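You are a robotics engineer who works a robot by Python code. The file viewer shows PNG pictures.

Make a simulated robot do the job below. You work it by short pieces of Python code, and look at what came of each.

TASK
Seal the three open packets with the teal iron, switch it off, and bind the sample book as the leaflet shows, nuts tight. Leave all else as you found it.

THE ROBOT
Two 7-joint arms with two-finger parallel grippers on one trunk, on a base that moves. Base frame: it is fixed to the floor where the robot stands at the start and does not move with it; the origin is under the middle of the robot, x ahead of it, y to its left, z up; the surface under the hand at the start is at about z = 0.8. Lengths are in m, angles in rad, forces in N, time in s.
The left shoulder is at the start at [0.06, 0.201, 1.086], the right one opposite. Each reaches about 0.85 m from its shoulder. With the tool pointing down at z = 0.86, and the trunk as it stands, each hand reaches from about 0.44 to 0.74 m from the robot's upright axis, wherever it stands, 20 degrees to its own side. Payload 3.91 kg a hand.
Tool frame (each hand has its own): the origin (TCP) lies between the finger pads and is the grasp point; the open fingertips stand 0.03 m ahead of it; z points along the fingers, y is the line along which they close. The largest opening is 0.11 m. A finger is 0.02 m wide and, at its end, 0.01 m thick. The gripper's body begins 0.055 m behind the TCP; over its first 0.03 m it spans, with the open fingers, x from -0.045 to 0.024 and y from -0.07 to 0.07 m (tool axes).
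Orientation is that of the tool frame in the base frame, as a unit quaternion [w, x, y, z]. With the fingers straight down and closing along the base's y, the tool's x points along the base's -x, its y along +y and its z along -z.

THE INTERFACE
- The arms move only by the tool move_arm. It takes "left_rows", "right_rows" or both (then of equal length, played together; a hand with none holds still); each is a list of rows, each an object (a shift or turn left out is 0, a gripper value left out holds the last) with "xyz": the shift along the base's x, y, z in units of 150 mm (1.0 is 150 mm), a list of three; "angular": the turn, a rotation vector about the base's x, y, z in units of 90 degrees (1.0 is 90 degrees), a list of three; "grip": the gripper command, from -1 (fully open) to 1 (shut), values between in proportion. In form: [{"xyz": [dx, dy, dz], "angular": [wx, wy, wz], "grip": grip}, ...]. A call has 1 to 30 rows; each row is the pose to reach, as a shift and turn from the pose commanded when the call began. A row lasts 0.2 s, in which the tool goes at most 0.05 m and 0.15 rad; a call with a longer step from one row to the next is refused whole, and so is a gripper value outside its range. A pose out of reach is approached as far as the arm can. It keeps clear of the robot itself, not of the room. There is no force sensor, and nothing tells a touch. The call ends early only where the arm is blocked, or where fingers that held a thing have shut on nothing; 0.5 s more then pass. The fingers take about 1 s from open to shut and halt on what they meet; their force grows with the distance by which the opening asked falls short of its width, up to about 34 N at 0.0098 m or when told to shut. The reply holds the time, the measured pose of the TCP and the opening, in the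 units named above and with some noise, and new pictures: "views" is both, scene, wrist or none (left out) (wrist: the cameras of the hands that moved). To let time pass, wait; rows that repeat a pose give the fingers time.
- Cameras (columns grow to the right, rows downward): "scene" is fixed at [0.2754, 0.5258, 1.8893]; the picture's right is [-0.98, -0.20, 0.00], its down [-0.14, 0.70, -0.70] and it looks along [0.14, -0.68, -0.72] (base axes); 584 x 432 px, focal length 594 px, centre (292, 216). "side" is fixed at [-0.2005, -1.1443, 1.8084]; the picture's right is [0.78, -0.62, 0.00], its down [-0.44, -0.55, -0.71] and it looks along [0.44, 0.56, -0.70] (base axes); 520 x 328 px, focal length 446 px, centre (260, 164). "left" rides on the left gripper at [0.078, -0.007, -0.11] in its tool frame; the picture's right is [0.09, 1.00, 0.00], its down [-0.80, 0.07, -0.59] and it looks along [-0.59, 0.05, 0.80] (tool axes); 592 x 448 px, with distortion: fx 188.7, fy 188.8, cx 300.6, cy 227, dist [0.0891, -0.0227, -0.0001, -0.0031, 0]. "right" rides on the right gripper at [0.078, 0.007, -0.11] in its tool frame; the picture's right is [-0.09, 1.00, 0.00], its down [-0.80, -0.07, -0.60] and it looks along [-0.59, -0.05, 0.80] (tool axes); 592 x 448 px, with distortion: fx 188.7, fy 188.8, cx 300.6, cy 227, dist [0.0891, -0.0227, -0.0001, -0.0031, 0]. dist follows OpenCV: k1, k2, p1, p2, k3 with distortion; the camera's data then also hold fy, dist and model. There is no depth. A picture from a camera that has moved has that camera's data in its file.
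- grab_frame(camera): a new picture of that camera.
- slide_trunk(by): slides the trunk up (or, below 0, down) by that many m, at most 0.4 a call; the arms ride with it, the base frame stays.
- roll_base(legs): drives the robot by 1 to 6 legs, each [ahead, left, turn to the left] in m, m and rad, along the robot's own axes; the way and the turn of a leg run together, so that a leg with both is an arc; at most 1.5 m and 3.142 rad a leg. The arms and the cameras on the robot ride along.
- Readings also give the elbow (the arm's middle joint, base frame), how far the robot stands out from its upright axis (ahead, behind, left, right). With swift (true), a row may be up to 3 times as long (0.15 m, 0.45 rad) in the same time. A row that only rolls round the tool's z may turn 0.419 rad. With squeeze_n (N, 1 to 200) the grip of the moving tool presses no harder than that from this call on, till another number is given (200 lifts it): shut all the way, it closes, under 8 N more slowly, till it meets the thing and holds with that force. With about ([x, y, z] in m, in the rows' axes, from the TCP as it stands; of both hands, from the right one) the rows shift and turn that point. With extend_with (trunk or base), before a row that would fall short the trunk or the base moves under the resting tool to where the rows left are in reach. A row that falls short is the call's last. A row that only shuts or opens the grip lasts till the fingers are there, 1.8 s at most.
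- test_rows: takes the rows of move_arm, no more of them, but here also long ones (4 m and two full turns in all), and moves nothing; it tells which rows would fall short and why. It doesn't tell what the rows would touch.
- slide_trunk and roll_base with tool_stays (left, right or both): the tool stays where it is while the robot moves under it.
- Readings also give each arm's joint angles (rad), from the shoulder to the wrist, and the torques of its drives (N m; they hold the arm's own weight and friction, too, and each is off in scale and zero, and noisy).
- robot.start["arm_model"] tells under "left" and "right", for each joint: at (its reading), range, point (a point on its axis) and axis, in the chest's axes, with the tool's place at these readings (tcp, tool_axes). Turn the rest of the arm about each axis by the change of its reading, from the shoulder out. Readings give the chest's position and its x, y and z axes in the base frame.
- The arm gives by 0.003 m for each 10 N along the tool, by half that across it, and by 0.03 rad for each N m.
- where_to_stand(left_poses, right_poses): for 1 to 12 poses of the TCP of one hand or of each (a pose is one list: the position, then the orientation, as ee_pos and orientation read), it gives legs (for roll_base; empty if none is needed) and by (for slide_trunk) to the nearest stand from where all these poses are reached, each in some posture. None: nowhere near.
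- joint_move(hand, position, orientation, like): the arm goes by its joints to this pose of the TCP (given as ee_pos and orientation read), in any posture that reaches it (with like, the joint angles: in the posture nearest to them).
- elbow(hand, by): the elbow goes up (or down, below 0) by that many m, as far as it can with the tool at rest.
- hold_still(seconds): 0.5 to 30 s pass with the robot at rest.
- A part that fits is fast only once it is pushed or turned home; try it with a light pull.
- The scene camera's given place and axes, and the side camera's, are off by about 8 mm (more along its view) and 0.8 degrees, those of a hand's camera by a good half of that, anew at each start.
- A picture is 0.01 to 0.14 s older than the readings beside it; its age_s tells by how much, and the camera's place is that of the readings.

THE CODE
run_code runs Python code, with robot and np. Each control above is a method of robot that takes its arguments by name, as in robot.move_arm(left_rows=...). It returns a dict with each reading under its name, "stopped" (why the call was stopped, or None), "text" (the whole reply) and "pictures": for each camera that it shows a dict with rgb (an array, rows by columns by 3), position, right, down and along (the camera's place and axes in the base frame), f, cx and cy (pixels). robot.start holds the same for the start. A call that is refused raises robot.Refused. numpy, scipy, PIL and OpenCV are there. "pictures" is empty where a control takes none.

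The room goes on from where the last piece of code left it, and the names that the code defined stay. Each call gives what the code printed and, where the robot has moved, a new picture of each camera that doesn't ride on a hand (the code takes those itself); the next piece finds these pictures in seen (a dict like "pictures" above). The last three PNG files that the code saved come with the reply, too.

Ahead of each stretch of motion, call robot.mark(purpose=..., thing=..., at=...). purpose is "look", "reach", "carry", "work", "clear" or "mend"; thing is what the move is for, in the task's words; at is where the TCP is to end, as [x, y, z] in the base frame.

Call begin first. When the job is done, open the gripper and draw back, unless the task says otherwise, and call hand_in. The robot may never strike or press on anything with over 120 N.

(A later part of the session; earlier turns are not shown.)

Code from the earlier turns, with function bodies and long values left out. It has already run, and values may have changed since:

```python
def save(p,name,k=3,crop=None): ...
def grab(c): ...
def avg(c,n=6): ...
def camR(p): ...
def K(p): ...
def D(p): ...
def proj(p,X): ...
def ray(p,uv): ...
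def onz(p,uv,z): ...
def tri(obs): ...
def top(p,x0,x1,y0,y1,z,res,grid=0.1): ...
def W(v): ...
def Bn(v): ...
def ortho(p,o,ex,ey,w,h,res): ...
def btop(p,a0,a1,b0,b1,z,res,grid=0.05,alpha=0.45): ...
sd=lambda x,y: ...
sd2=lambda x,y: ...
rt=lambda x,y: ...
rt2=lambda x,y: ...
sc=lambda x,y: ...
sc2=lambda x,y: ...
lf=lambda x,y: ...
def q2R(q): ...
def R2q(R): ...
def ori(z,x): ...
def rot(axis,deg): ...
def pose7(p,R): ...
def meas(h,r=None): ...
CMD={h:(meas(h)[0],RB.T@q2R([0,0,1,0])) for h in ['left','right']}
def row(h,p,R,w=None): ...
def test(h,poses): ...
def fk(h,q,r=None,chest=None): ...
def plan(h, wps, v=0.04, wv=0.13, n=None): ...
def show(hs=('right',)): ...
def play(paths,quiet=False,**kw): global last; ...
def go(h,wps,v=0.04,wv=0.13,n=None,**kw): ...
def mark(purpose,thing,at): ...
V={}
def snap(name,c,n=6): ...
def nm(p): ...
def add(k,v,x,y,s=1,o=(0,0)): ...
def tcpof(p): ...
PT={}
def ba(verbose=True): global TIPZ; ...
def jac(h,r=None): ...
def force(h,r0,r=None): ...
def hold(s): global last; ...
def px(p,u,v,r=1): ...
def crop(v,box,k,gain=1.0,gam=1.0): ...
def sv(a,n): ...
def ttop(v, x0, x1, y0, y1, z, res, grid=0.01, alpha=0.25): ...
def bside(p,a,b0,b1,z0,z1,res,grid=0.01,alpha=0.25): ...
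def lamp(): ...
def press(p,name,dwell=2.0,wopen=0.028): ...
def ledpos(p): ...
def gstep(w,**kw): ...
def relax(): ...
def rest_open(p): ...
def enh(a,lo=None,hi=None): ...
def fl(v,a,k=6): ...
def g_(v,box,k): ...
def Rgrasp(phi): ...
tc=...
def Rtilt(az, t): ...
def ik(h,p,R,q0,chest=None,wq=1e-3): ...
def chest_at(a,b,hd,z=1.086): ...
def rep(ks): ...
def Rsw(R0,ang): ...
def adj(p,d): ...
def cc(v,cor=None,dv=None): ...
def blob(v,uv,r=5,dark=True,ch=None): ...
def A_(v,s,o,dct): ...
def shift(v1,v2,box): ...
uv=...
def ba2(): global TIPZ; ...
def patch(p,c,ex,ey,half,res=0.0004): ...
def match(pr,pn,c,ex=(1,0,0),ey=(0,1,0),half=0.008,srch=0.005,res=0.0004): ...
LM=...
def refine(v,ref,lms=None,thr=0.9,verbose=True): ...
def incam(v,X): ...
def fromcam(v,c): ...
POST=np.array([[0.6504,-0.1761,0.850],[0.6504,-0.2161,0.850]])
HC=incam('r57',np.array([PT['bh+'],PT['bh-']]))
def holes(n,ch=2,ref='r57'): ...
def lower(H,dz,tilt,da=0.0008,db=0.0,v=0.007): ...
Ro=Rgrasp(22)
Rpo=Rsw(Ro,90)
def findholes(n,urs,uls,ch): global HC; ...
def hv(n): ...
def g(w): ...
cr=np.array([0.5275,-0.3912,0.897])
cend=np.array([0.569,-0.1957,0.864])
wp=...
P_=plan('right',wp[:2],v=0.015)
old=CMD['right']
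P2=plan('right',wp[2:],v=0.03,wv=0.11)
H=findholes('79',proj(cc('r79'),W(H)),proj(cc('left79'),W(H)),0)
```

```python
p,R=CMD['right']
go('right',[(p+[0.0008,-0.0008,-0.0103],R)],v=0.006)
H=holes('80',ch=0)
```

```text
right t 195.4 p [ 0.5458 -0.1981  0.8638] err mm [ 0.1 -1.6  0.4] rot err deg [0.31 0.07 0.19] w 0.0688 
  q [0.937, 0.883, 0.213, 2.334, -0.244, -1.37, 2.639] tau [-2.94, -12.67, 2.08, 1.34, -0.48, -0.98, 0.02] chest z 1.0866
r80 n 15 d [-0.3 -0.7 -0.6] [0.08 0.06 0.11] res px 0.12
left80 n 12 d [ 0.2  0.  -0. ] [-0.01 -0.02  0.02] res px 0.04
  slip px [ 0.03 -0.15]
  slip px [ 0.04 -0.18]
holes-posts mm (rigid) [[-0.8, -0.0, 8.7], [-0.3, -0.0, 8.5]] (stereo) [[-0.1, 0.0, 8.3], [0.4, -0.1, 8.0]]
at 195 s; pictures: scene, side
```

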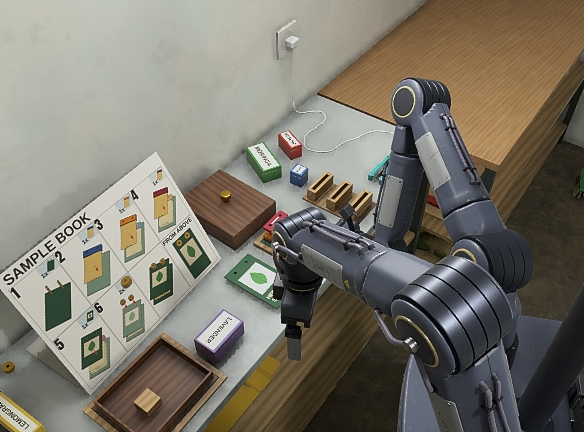

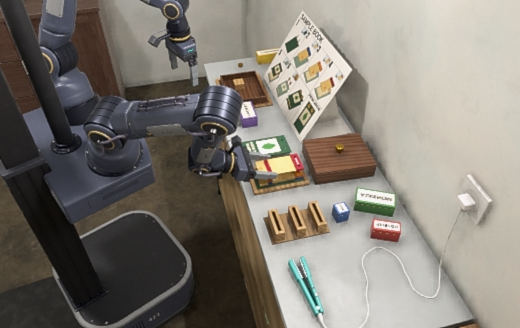

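```python
p,R=CMD['right']
go('right',[(p+[0.0006,0,-0.008],R)],v=0.003)
H=holes('81',ch=0);hv('81')
```

```text
right t 196.3 p [ 0.5461 -0.1975  0.8558] err mm [-0.1 -1.   0.4] rot err deg [0.31 0.07 0.19] w 0.0688 
  q [0.941, 0.913, 0.206, 2.316, -0.255, -1.382, 2.635] tau [-2.49, -12.85, 2.12, 1.61, -0.56, -0.95, 0.03] chest z 1.0866
r81 n 15 d [ 0.3 -0.5  0.3] [0.13 0.05 0.12] res px 0.1
left81 n 12 d [0.  0.  0.3] [-0.   -0.01  0.01] res px 0.05
  slip px [ 0.45 -0.31]
  slip px [ 0.67 -0.28]
holes-posts mm (rigid) [[-0.4, 0.3, 0.3], [0.0, 0.3, 0.2]] (stereo) [[0.2, -0.0, 0.1], [15.0, -2.5, -4.3]]
at 196 s; pictures: scene, side, a.png, b.png
```

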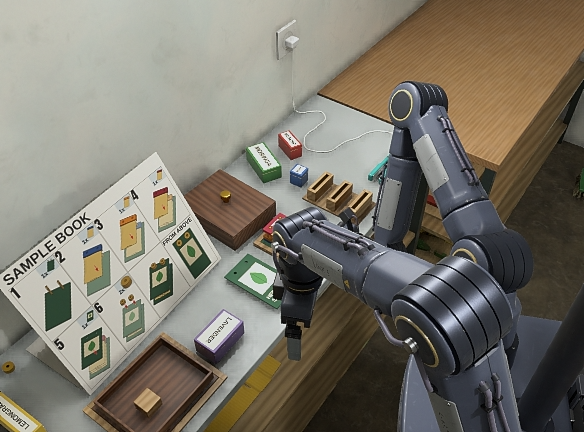

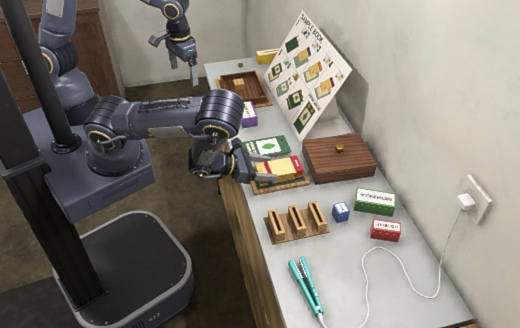

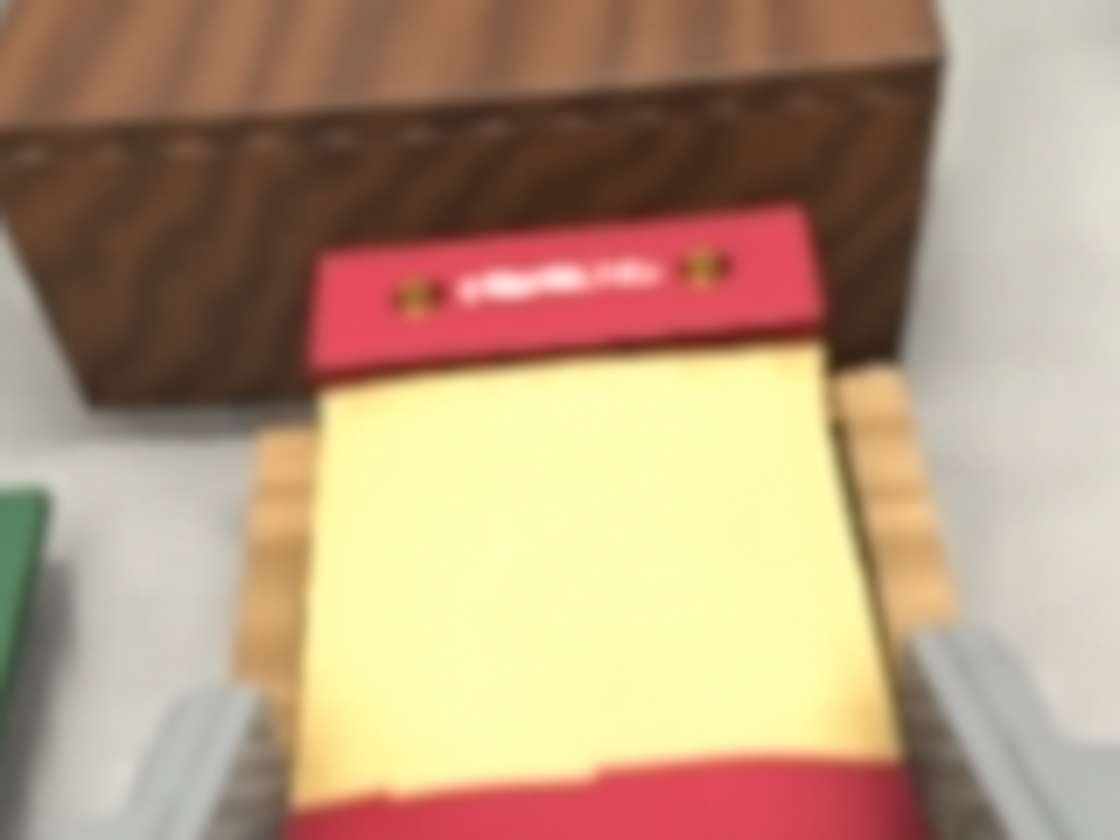

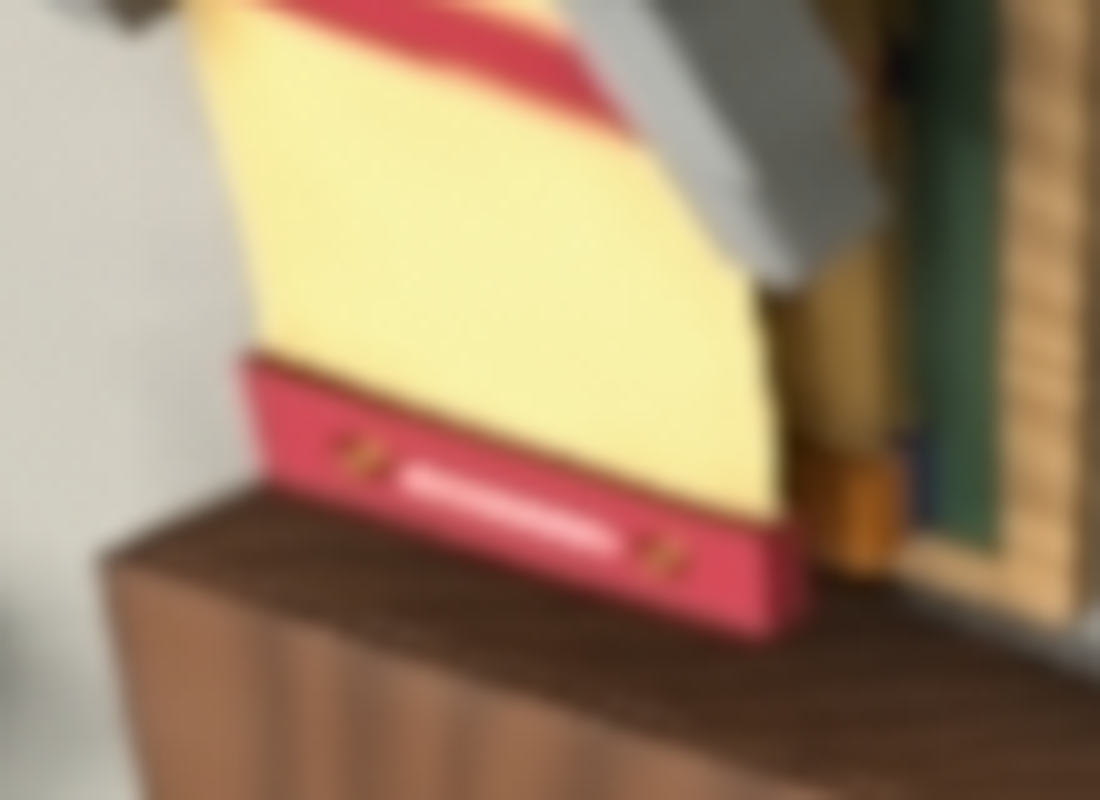

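```python
lower(H,0.0148,1.5,da=0.0002,db=-0.0002)
p,R=CMD['right']
mark('clear','red packet',p+[0,0,0.04])
play({'right':[(p,R,0.11)]},squeeze_n=200)
snap('r82','right',6);snap('left82','left',6);snap('scene82','scene',6);snap('side82','side',6)
refine('r82','r57');refine('left82','left57')
H=POST-[0,0,0.016];hv('82');save(V['r82'],'c.png',2)
```

```text
right t 197.1 p [ 0.5469 -0.1952  0.8454] err mm [0.2 1.5 2. ] rot err deg [-0.2  -0.53  0.26] w 0.0688 
  q [0.935, 0.942, 0.202, 2.295, -0.244, -1.375, 2.623] tau [-2.49, -10.66, 0.98, 1.54, 0.03, 0.02, 0.12] chest z 1.0867
right t 198.0 p [ 0.5458 -0.1953  0.8419] err mm [-0.8  1.4 -1.5] rot err deg [0.   0.03 0.18] w 0.1101 
  q [0.937, 0.942, 0.202, 2.293, -0.246, -1.368, 2.625] tau [-2.76, -13.6, 2.2, 1.43, -0.43, -0.8, 0.08] chest z 1.0865
r82 n 15 d [-1.2 -1.   0.6] [0.12 0.03 0.13] res px 0.12
left82 n 15 d [ 0.2 -0.1  0.1] [0.02 0.   0.  ] res px 0.09
at 198 s; pictures: scene, side, a.png, b.png, c.png
```

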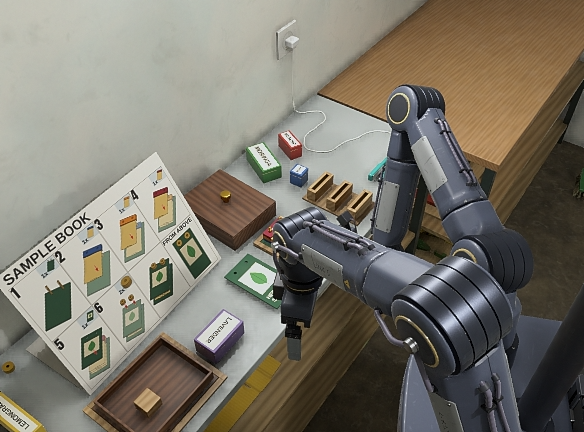

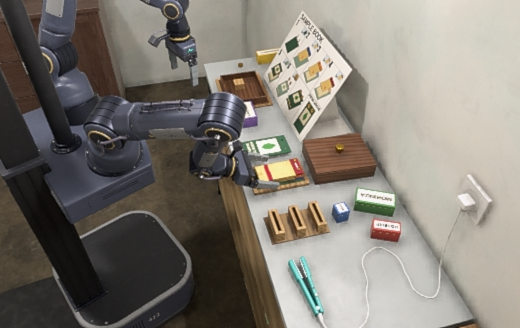

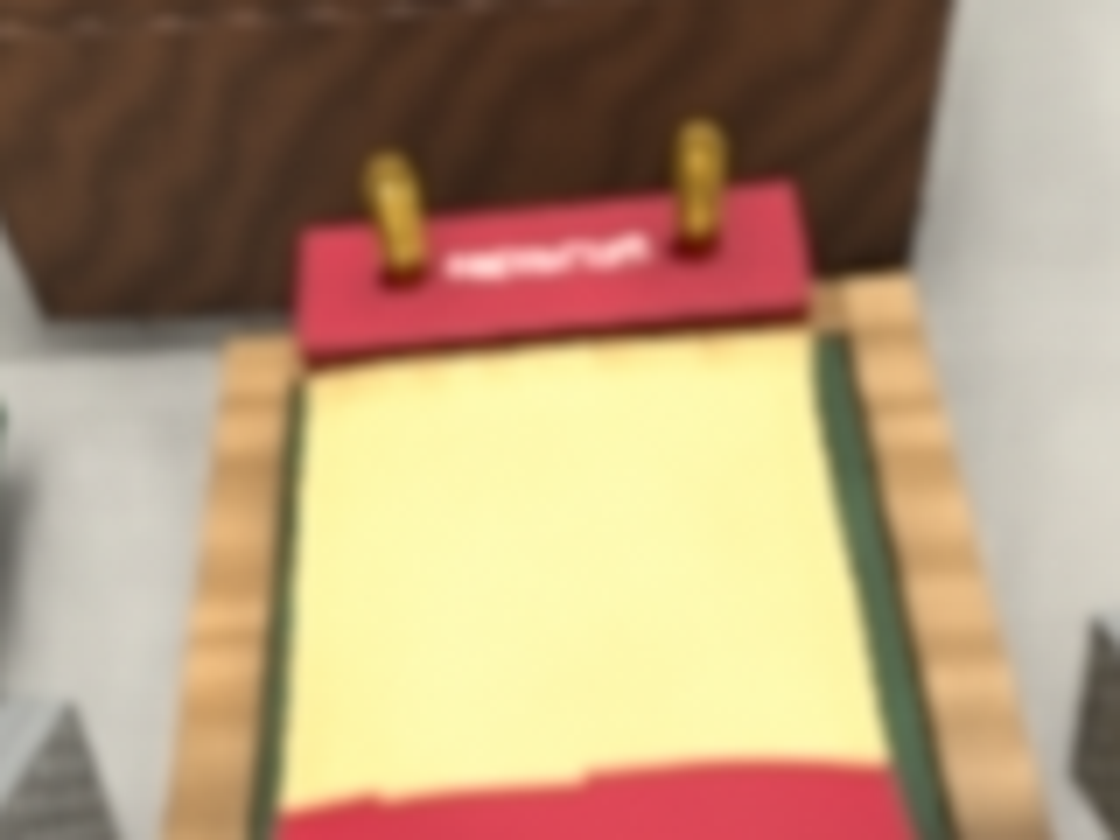

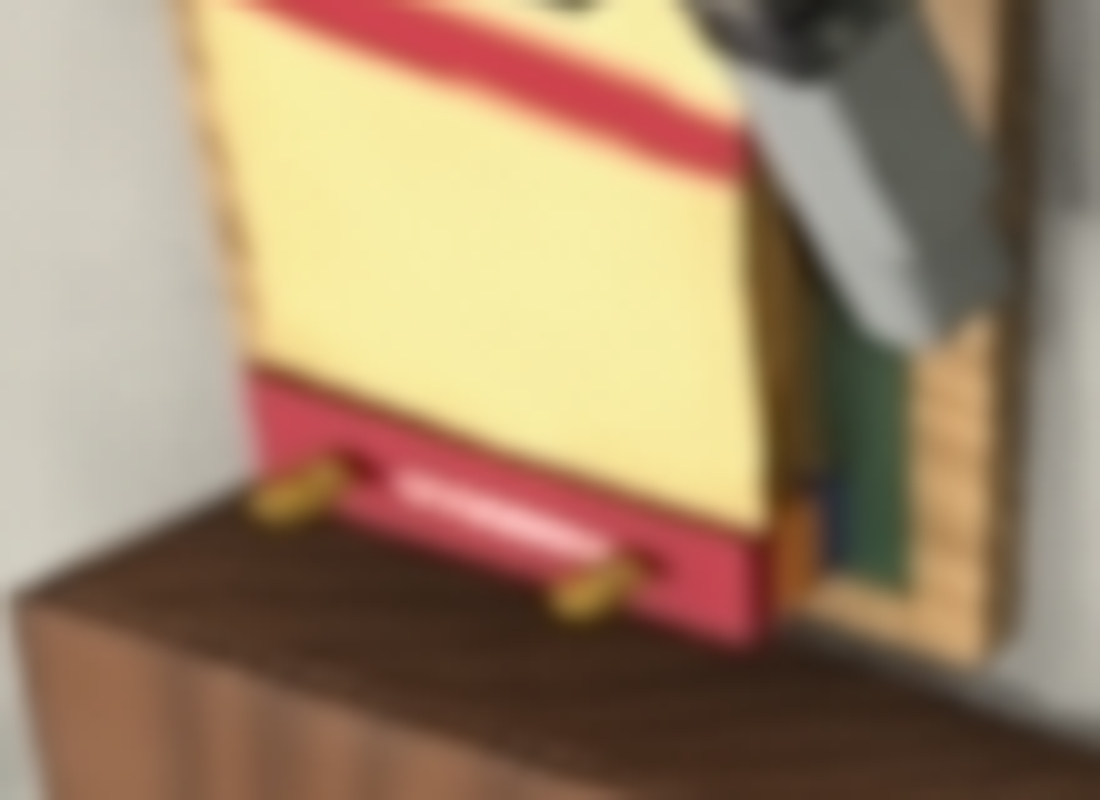

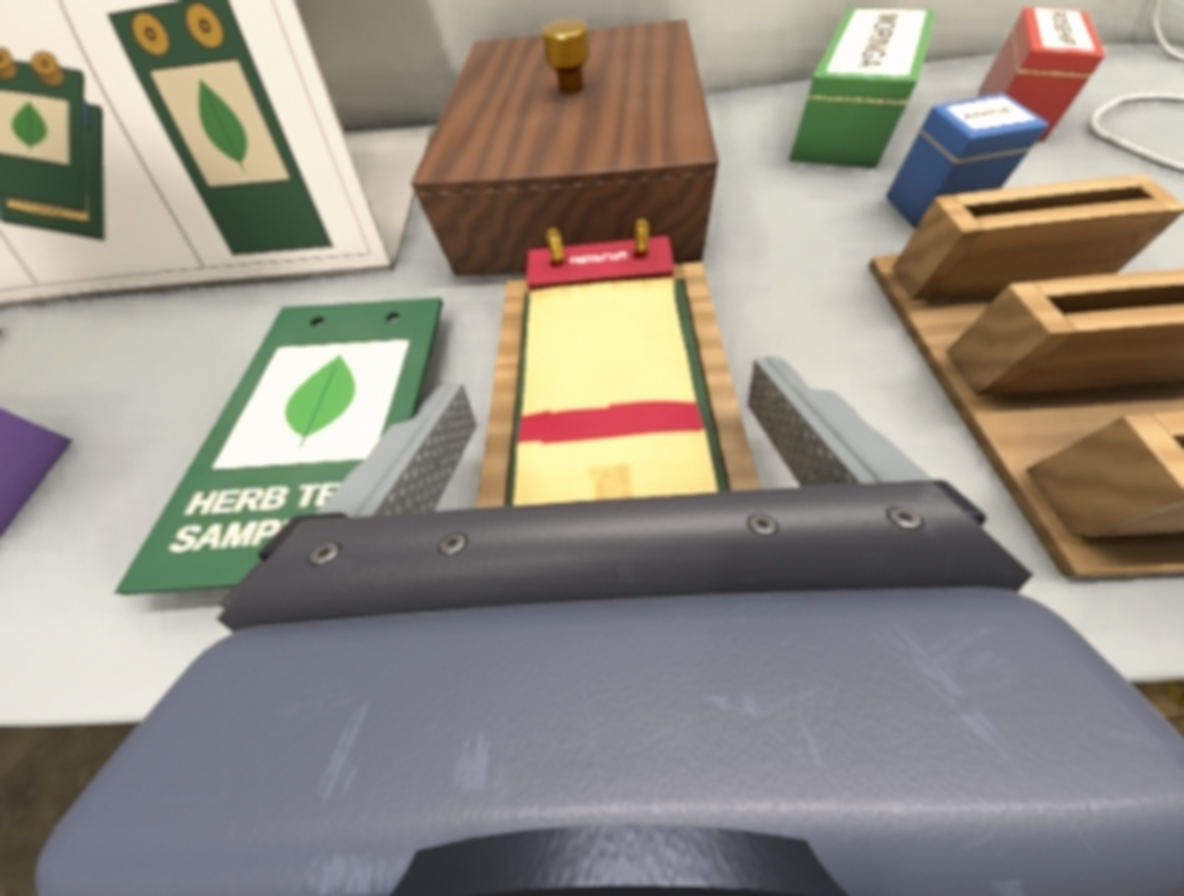

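```python
print([(np.round(l[0],3).tolist(),l[3]) for l in LM])
save(V['left82'],'a.png',2)
print(Bn(onz(cc('r82'),(35,220),0.845)),Bn(onz(cc('r82'),(35,220),0.835)),Bn(onz(cc('r82'),(35,220),0.825)))
print([Bn(onz(cc('scene82'),(243.5,319),z)) for z in (0.825,0.835,0.845)])
Rc=Rsw(Ro,47);print(Rc)
pc=np.array([0.578,-0.0603,0.836])
p,R=CMD['right']
wpc=[(p+[0.002,0.002,0.032],Rsw(Ro,82),0.11),((0.572,-0.075,0.88),Rsw(Ro,51),0.107),(pc+[0,0,0.02],Rc,0.105)]
r=test('right',[w[:2] for w in wpc]+[(pc,Rc),(pc+[0,0,0.05],Rc),(pc+[0,-0.136,0.05],Rc),(pc+[0,-0.136,0.02],Rc)])
```

```text
[([0.65, -0.04, 0.814], 0.008), ([0.65, -0.08, 0.814], 0.008), ([0.632, -0.094, 0.814], 0.008), ([0.632, -0.027, 0.814], 0.008), ([0.561, -0.094, 0.814], 0.008), ([0.56, -0.027, 0.814], 0.008), ([0.624, -0.06, 0.814], 0.008), ([0.573, -0.06, 0.814], 0.008), ([0.702, -0.118, 0.832], 0.012), ([0.701, -0.145, 0.832], 0.012), ([0.699, -0.18, 0.832], 0.012), ([0.698, -0.21, 0.832], 0.012), ([0.697, -0.238, 0.832], 0.012), ([0.703, -0.1, 0.851], 0.007), ([0.696, -0.256, 0.85], 0.007), ([0.636, -0.349, 0.841], 0.007), ([0.661, -0.348, 0.841], 0.007), ([0.636, -0.434, 0.841], 0.007), ([0.575, -0.349, 0.841], 0.007), ([0.601, -0.348, 0.841], 0.007)]
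[ 0.5568 -0.0104  0.845 ] [0.5644 0.0075 0.835 ] [0.5721 0.0254 0.825 ]
[array([0.5493, 0.0532, 0.825 ]), array([0.5445, 0.0583, 0.835 ]), array([0.5397, 0.0633, 0.845 ])]
[[ 0.9063  0.      0.4226]
 [ 0.     -1.      0.    ]
 [ 0.4226  0.     -0.9063]]
every row is in reach
at 198 s; pictures: scene, side, a.png
```

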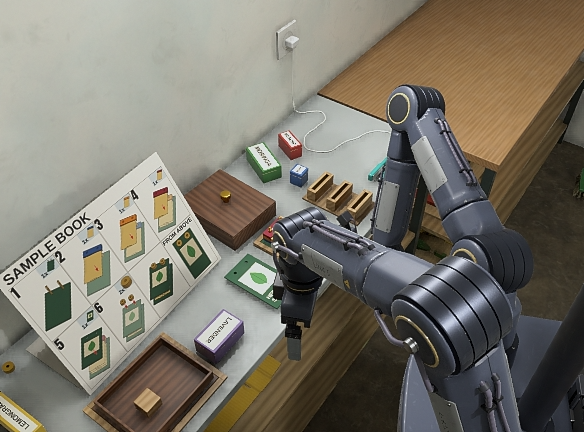

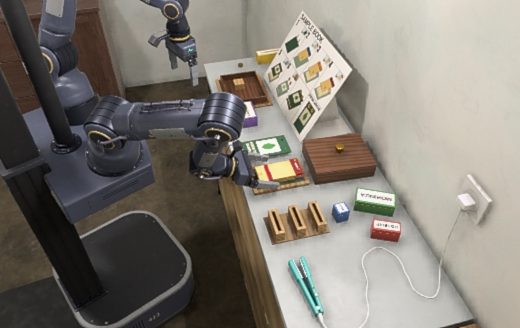

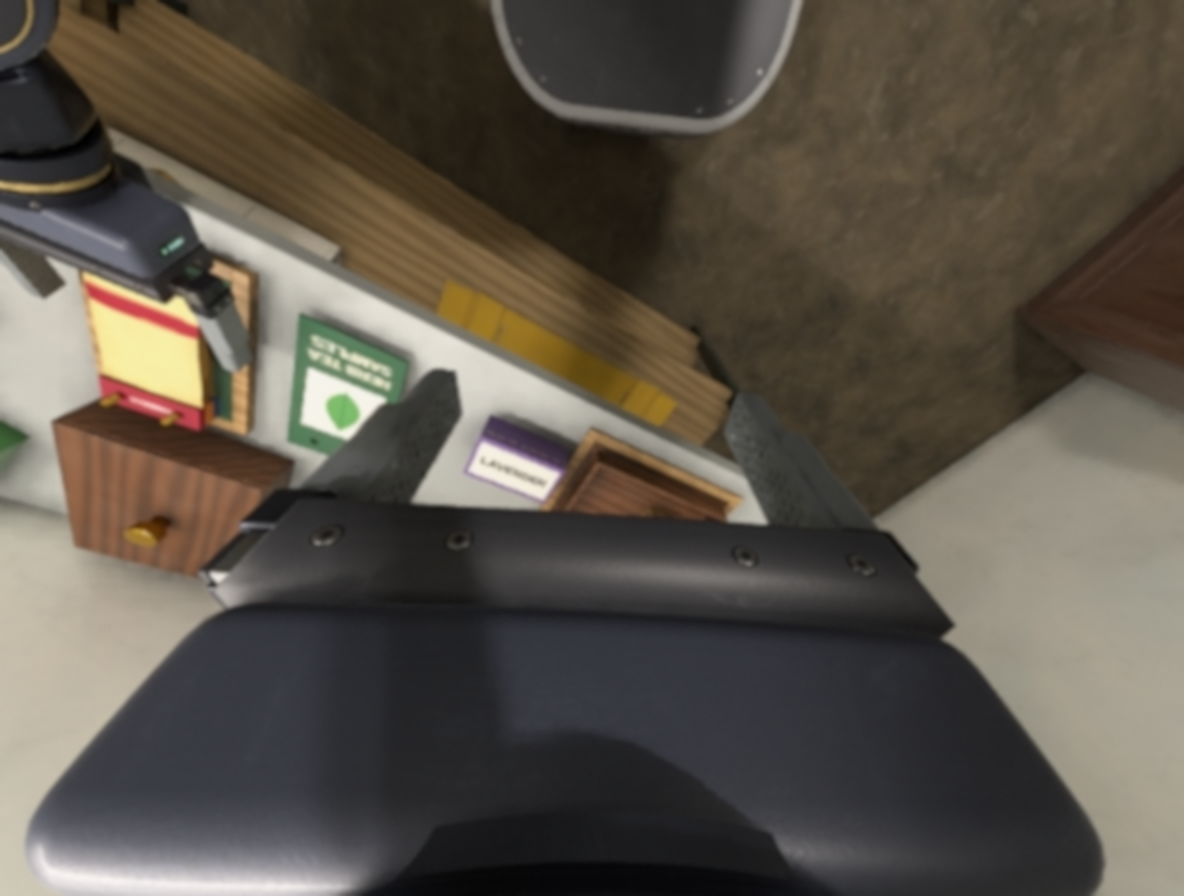

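```python
mark('reach','front cover',pc)
go('right',wpc,v=0.03,wv=0.12)
snap('r83','right',6);refine('r83','r57')
save(V['r83'],'a.png',2)
t,Rm_=meas('right');print(t)
print(tcpof('r83'))
```

```text
right t 200.5 p [ 0.5807 -0.0631  0.858 ] err mm [ 2.7 -2.8  2. ] rot err deg [0.23 0.13 0.13] w 0.1049 
  q [0.234, 0.705, 0.077, 1.958, 1.431, -0.456, 1.754] tau [-3.92, -13.41, 2.0, -3.07, -0.18, -0.01, 0.01] chest z 1.0874
r83 n 8 d [-0.9 -0.4 -0.4] [0.   0.01 0.01] res px 0.18
[ 0.5807 -0.0631  0.858 ]
(array([ 0.5797, -0.0617,  0.8574]), array([[ 0.9069,  0.0033,  0.4214],
       [ 0.0014, -1.    ,  0.0048],
       [ 0.4214, -0.0038, -0.9068]]))
at 201 s; pictures: scene, side, a.png
```

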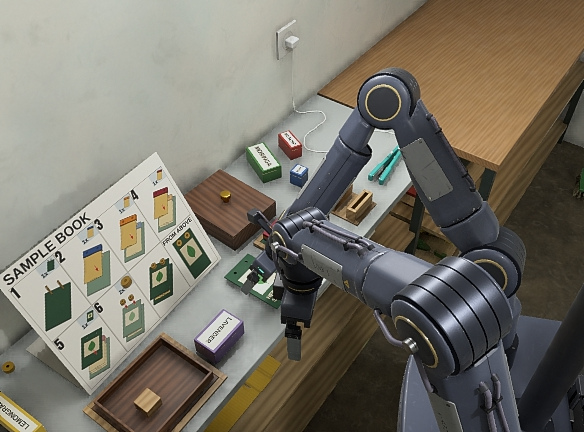

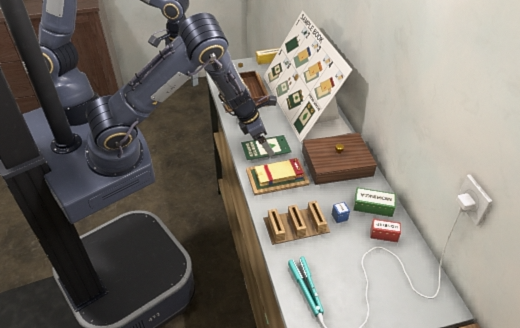

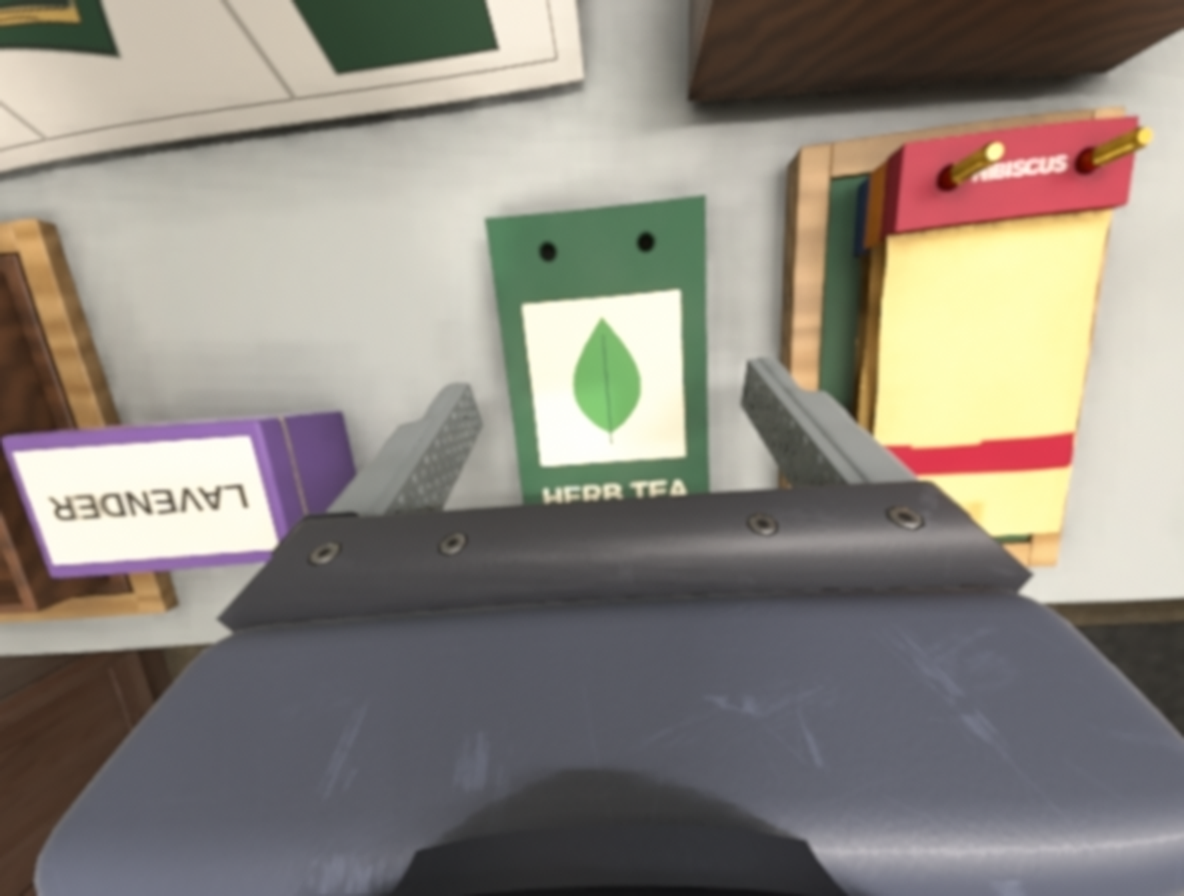

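```python
pc=np.array([0.5775,-0.0598,0.8355])
go('right',[(pc,Rc,0.103)],v=0.01)
play({'right':[(pc,Rc,0.075)]},squeeze_n=10)
snap('r84','right',6);refine('r84','r83',LM[8:])
save(V['r84'],'a.png',2)
Hc=np.array([PT['chole+'],PT['chole-']])
uv=[blob('r84',u,6,ch=1) for u in proj(cc('r84'),W(Hc))]
Hc2=np.array([Bn(onz(cc('r84'),u,0.814)) for u in uv]);print(Hc2,np.linalg.norm(Hc2[0]-Hc2[1]),tcpof('r84')[0])
```

```text
right t 201.7 p [ 0.5791 -0.0612  0.8367] err mm [ 1.6 -1.4  1.2] rot err deg [0.2  0.24 0.13] w 0.102 
  q [0.25, 0.766, 0.073, 1.946, 1.319, -0.456, 1.857] tau [-4.23, -13.75, 2.32, -2.36, -0.17, -0.16, 0.06] chest z 1.0874
right t 203.4 p [ 0.5787 -0.0607  0.8366] err mm [ 1.2 -0.9  1.1] rot err deg [0.23 0.02 0.25] w 0.0874 
  q [0.251, 0.763, 0.075, 1.948, 1.311, -0.456, 1.864] tau [-3.95, -13.53, 2.1, -2.39, -0.22, -0.1, 0.07] chest z 1.0874
Traceback (most recent call last):
  File "code95", line 4, in <module>
    snap('r84','right',6);refine('r84','r83',LM[8:])
                          ~~~~~~^^^^^^^^^^^^^^^^^^^^
  File "code67", line 26, in refine
    s=least_squares(f,np.zeros(6),loss='soft_l1',x_scale=1e-3);DV[v]=s.x
  File "code67", line 25, in <lambda>
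    f=lambda d_:np.concatenate([((proj(adj(pn,d_),X)-U)/0.2).ravel(),d_/np.array([.001]*3+[.002]*3)])
                                  ~~~~^^^^^^^^^^^^^^
  File "code3", line 15, in proj
    return u.reshape(sh+(2,))
           ~~~~~~~~~^^^^^^^^^
ValueError: cannot reshape array of size 0 into shape (2,)
at 203 s; pictures: scene, side
```

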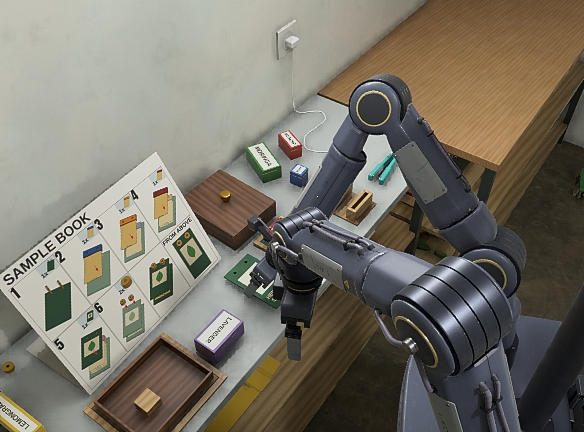

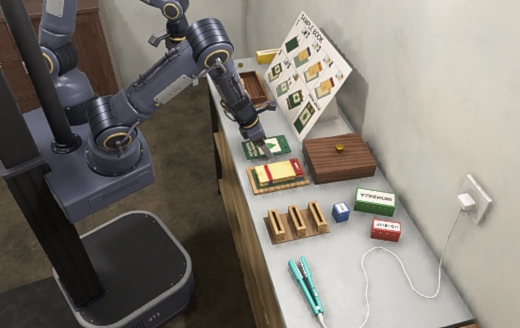

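```python
save(V['r84'],'a.png',2)
Hc=np.array([PT['chole+'],PT['chole-']])
uv=[blob('r84',u,6,ch=1) for u in proj(cc('r84'),W(Hc))];print(uv)
Hc2=np.array([Bn(onz(cc('r84'),u,0.814)) for u in uv]);print(Hc2,np.linalg.norm(Hc2[0]-Hc2[1]),tcpof('r84')[0])
HC=incam('r84',Hc2)
print(proj(cc('r84'),W(POST))*2,proj(cc('r83'),W(POST))*2)
sv(crop('r83',(410,40,592,140),6),'b.png')
```

```text
[array([269.3009, 115.027 ]), array([326.2123, 109.1373])]
[[ 0.6504 -0.0407  0.814 ]
 [ 0.6505 -0.0811  0.814 ]] 0.04032492346000788 [ 0.5796 -0.061   0.8371]
[[1074.5461  105.0415]
 [1226.5469  102.9475]] [[ 993.1774  156.0142]
 [1141.3236  141.033 ]]
at 203 s; pictures: a.png, b.png
```

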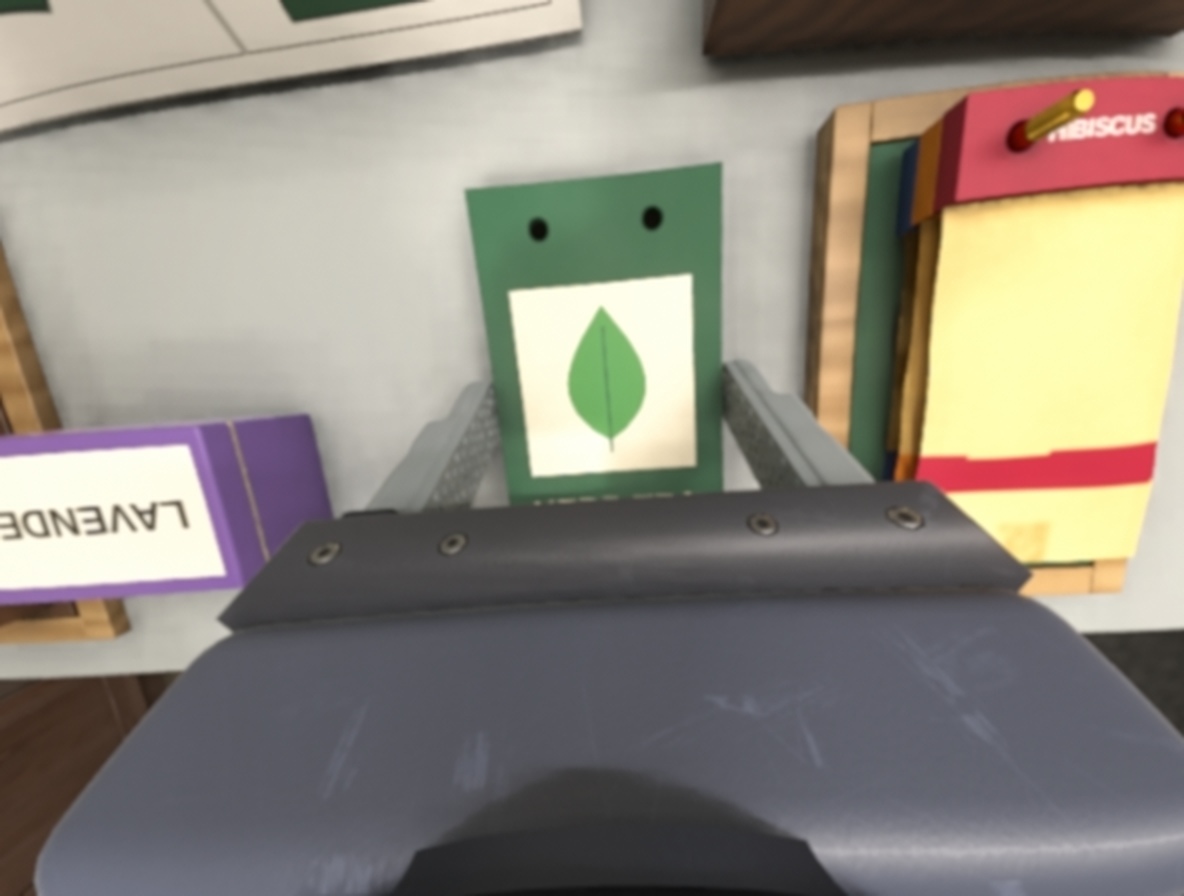

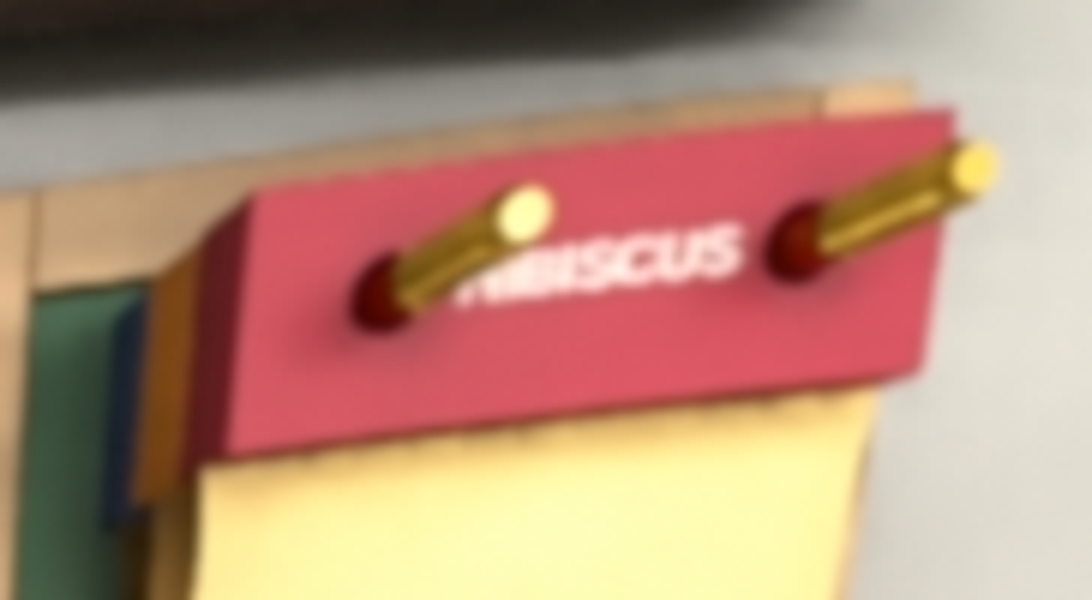

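```python
mark('carry','front cover',pc+[0,-0.1355,0.024])
go('right',[(pc+[0,0,0.02],Rc),(pc+[0,-0.04,0.053],Rc),(pc+[0,-0.11,0.056],Rc),(pc+[0.0005,-0.1355,0.047],Rc)],v=0.02)
snap('r85','right',6);snap('left85','left',6);refine('left85','left57',LM[8:])
try: refine('r85','r57',LM[8:],thr=0.85)
except Exception as e: print('no lm')
H=fromcam('r85',HC);print(H-POST)
print([blob('r85',u,6,ch=1) for u in uv],uv)
hv('85');save(V['r85'],'c.png',2)
```

```text
right t 206.3 p [ 0.5785 -0.1954  0.8846] err mm [ 0.5 -0.1  2.1] rot err deg [0.36 0.16 0.05] w 0.0874 
  q [0.501, 0.487, -0.005, 2.018, 1.621, -0.22, 1.288] tau [-3.58, -12.22, 1.66, -3.24, -0.21, 0.06, 0.12] chest z 1.0874
left85 n 3 d [ 0.1 -0.   0.2] [-0.   -0.03  0.01] res px 0.07
r85 n 6 d [-1.4  0.7  0.2] [-0.02  0.1  -0.25] res px 0.21
[[-0.0015  0.0024  0.0124]
 [-0.0016  0.0021  0.0124]]
[array([268.4026, 114.0229]), array([326.5611, 106.8901])] [array([269.3009, 115.027 ]), array([326.2123, 109.1373])]
at 206 s; pictures: scene, side, a.png, b.png, c.png
```

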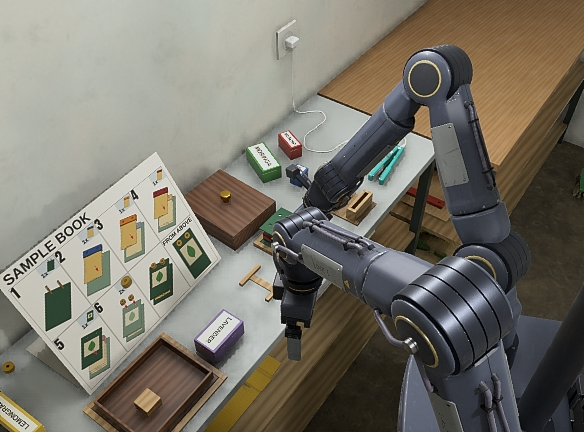

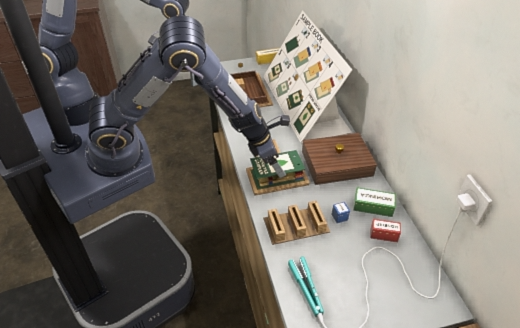

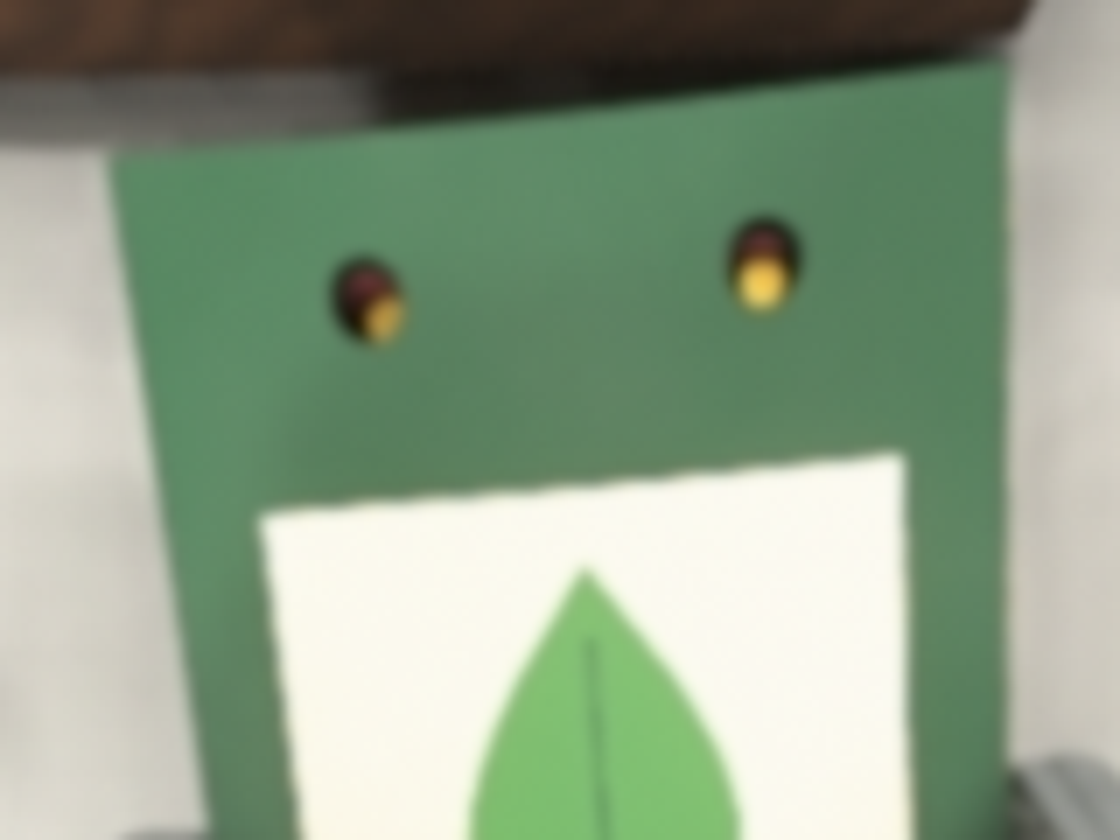

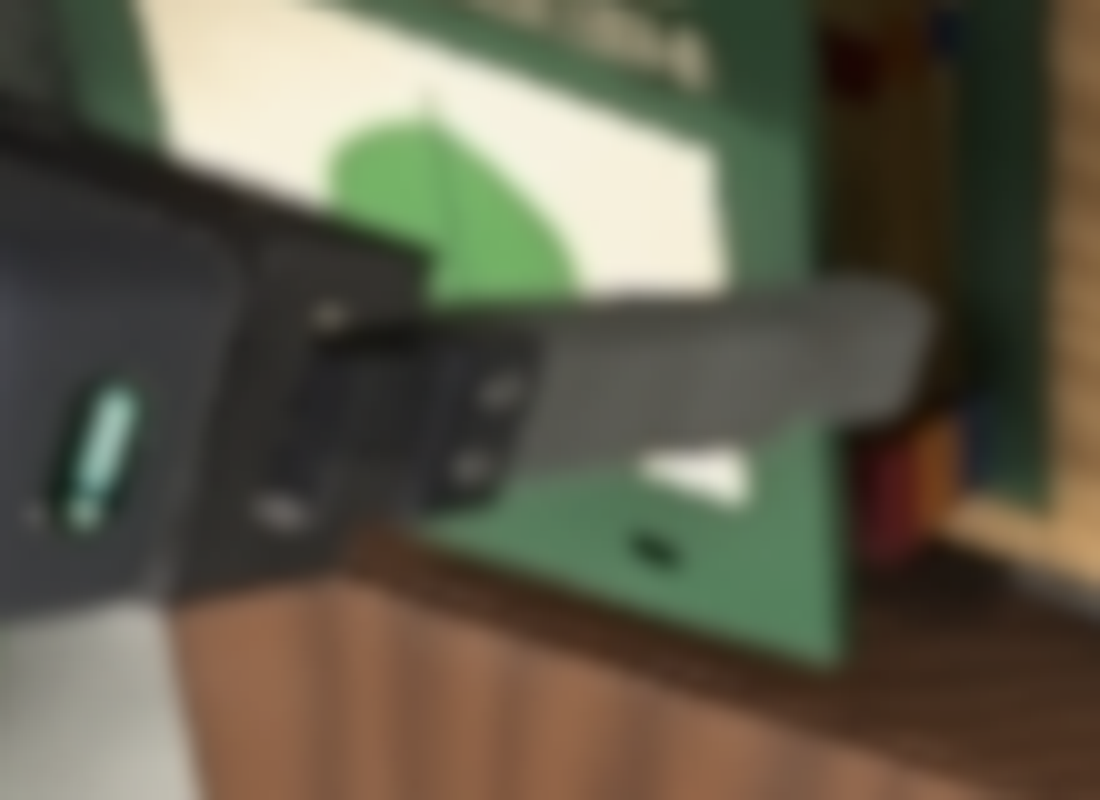

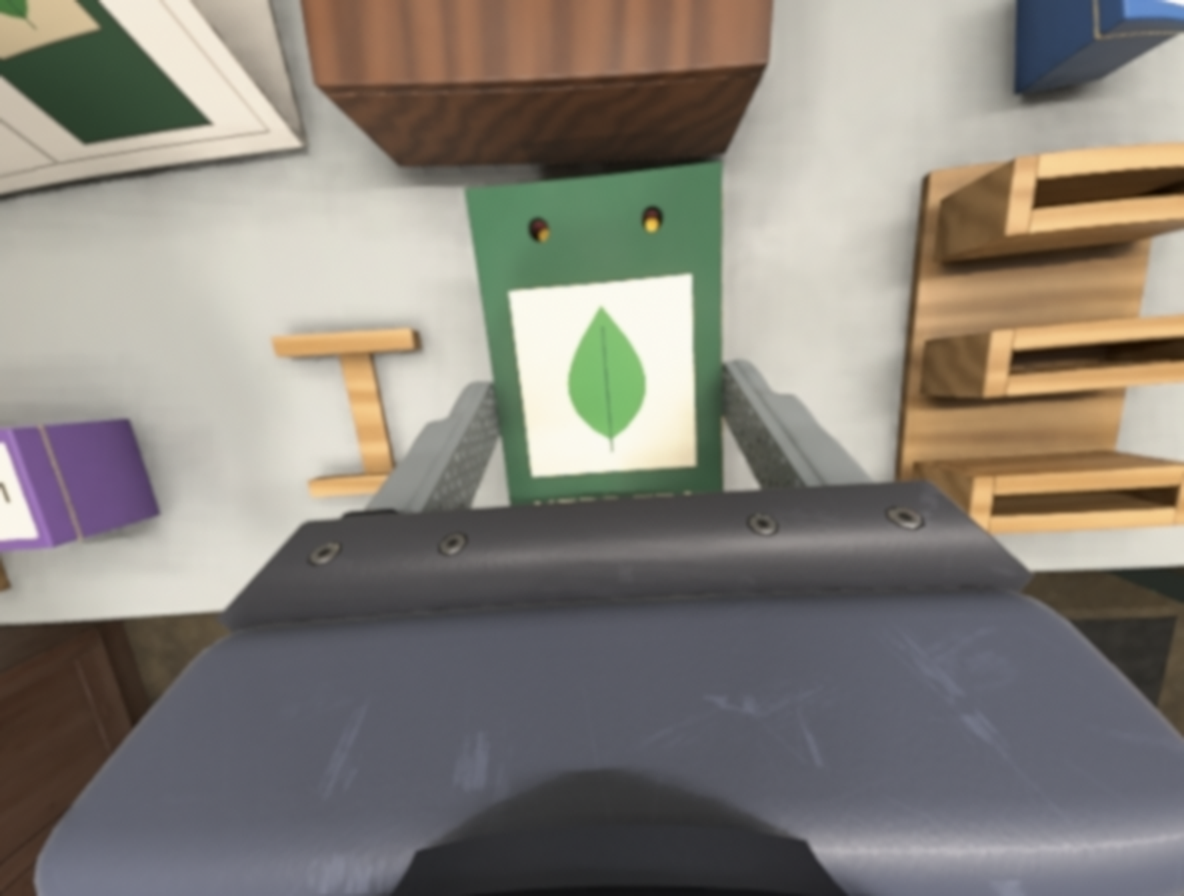

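```python
Pp=np.array([Bn(onz(cc('r85'),u,0.851)) for u in [(272.4,118.4),(325.9,113.0)]]);print(Pp,(H-Pp)*1000)
ul=blob('left85',proj(cc('left85'),W(H[0])),3.5,ch=1);X,e=tri([(cc('r85'),uv[0]),(cc('left85'),ul)]);print((Bn(X)-POST[0])*1000,e)
```

```text
[[ 0.6505 -0.1739  0.851 ]
 [ 0.6503 -0.2148  0.851 ]] [[-1.5884  0.2389 11.3954]
 [-1.5156  0.8652 11.3882]]
[-1.7927  2.2363 12.4653] [array([0.3, 0.4]), array([0.1, 0.2])]
at 206 s; pictures: none, as the robot has not moved
```

```python
p,R=CMD['right']
go('right',[(p+[0.0016,-0.0012,-0.0075],R)],v=0.004)
snap('r86','right',6);snap('left86','left',6);refine('r86','r85',LM[8:],thr=0.85)
H=fromcam('r86',HC);print((H-POST)*1000)
sv(crop('r86',(255,95,345,130),13),'a.png')
```

```text
right t 207.0 p [ 0.581  -0.1965  0.8758] err mm [1.4 0.  0.8] rot err deg [0.34 0.15 0.16] w 0.0874 
  q [0.497, 0.515, -0.023, 2.005, 1.545, -0.206, 1.361] tau [-3.04, -13.08, 1.67, -3.36, -0.03, 0.17, 0.04] chest z 1.0874
r86 n 10 d [0.1 0.1 0.3] [-0.09  0.02 -0.24] res px 0.08
[[0.798  1.1019 3.4318]
 [0.7361 0.777  3.4444]]
at 207 s; pictures: scene, side, a.png
```

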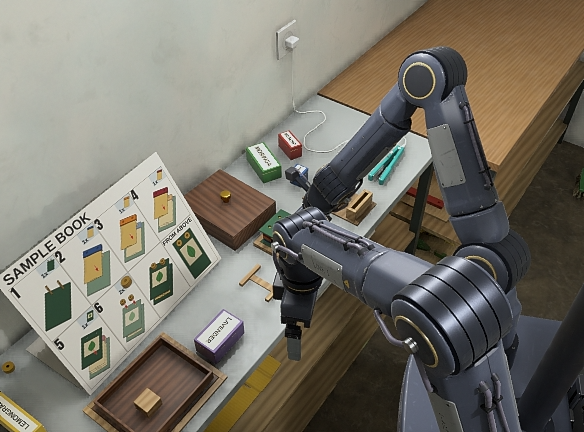

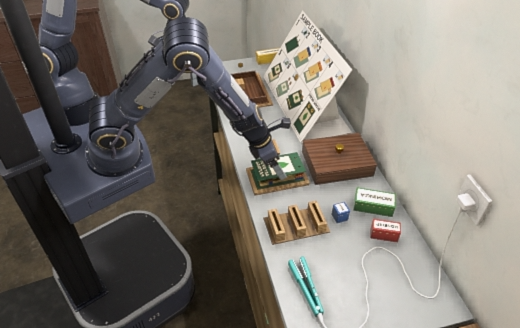

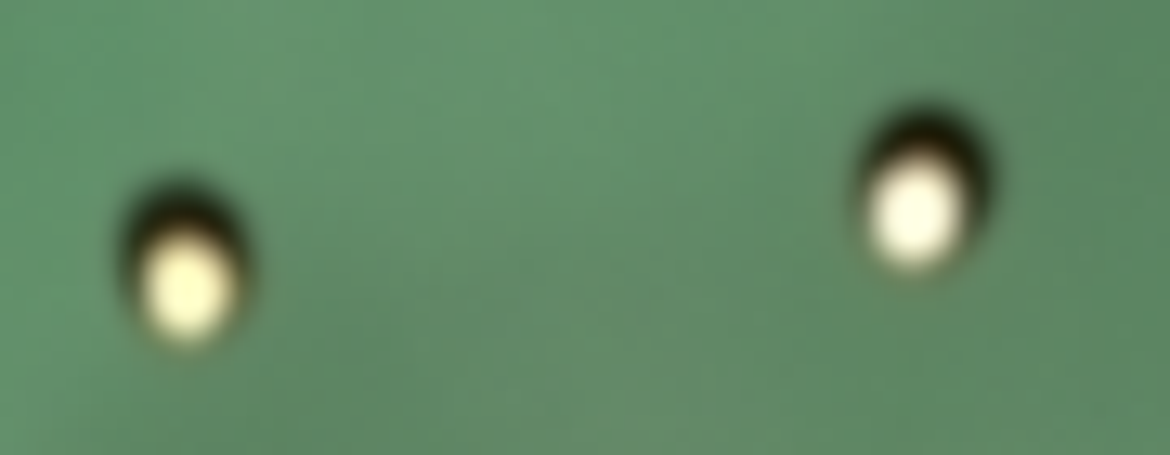

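```python
p,R=CMD['right']
go('right',[(p+[-0.0004,0,-0.005],R),(p+[-0.0004,0,-0.0145],R)],v=0.0035)
snap('r87','right',6);snap('left87','left',6);refine('r87','r85',LM[8:],thr=0.85)
H=fromcam('r87',HC);print((H-POST)*1000)
hv('87')
```

```text
right t 208.5 p [ 0.5802 -0.1967  0.8633] err mm [ 1.  -0.2  2.8] rot err deg [-0.08 -0.05  0.07] w 0.0874 
  q [0.518, 0.553, -0.005, 2.0, 1.363, -0.225, 1.538] tau [-3.03, -9.53, 1.45, -1.59, -0.15, 0.24, 0.04] chest z 1.0873
r87 n 9 d [-0.1  0.9  0.5] [-0.21  0.07 -0.22] res px 0.11
[[ 1.0874  0.3183 -9.1935]
 [ 0.8845 -0.0048 -8.8662]]
at 208 s; pictures: scene, side, a.png, b.png
```

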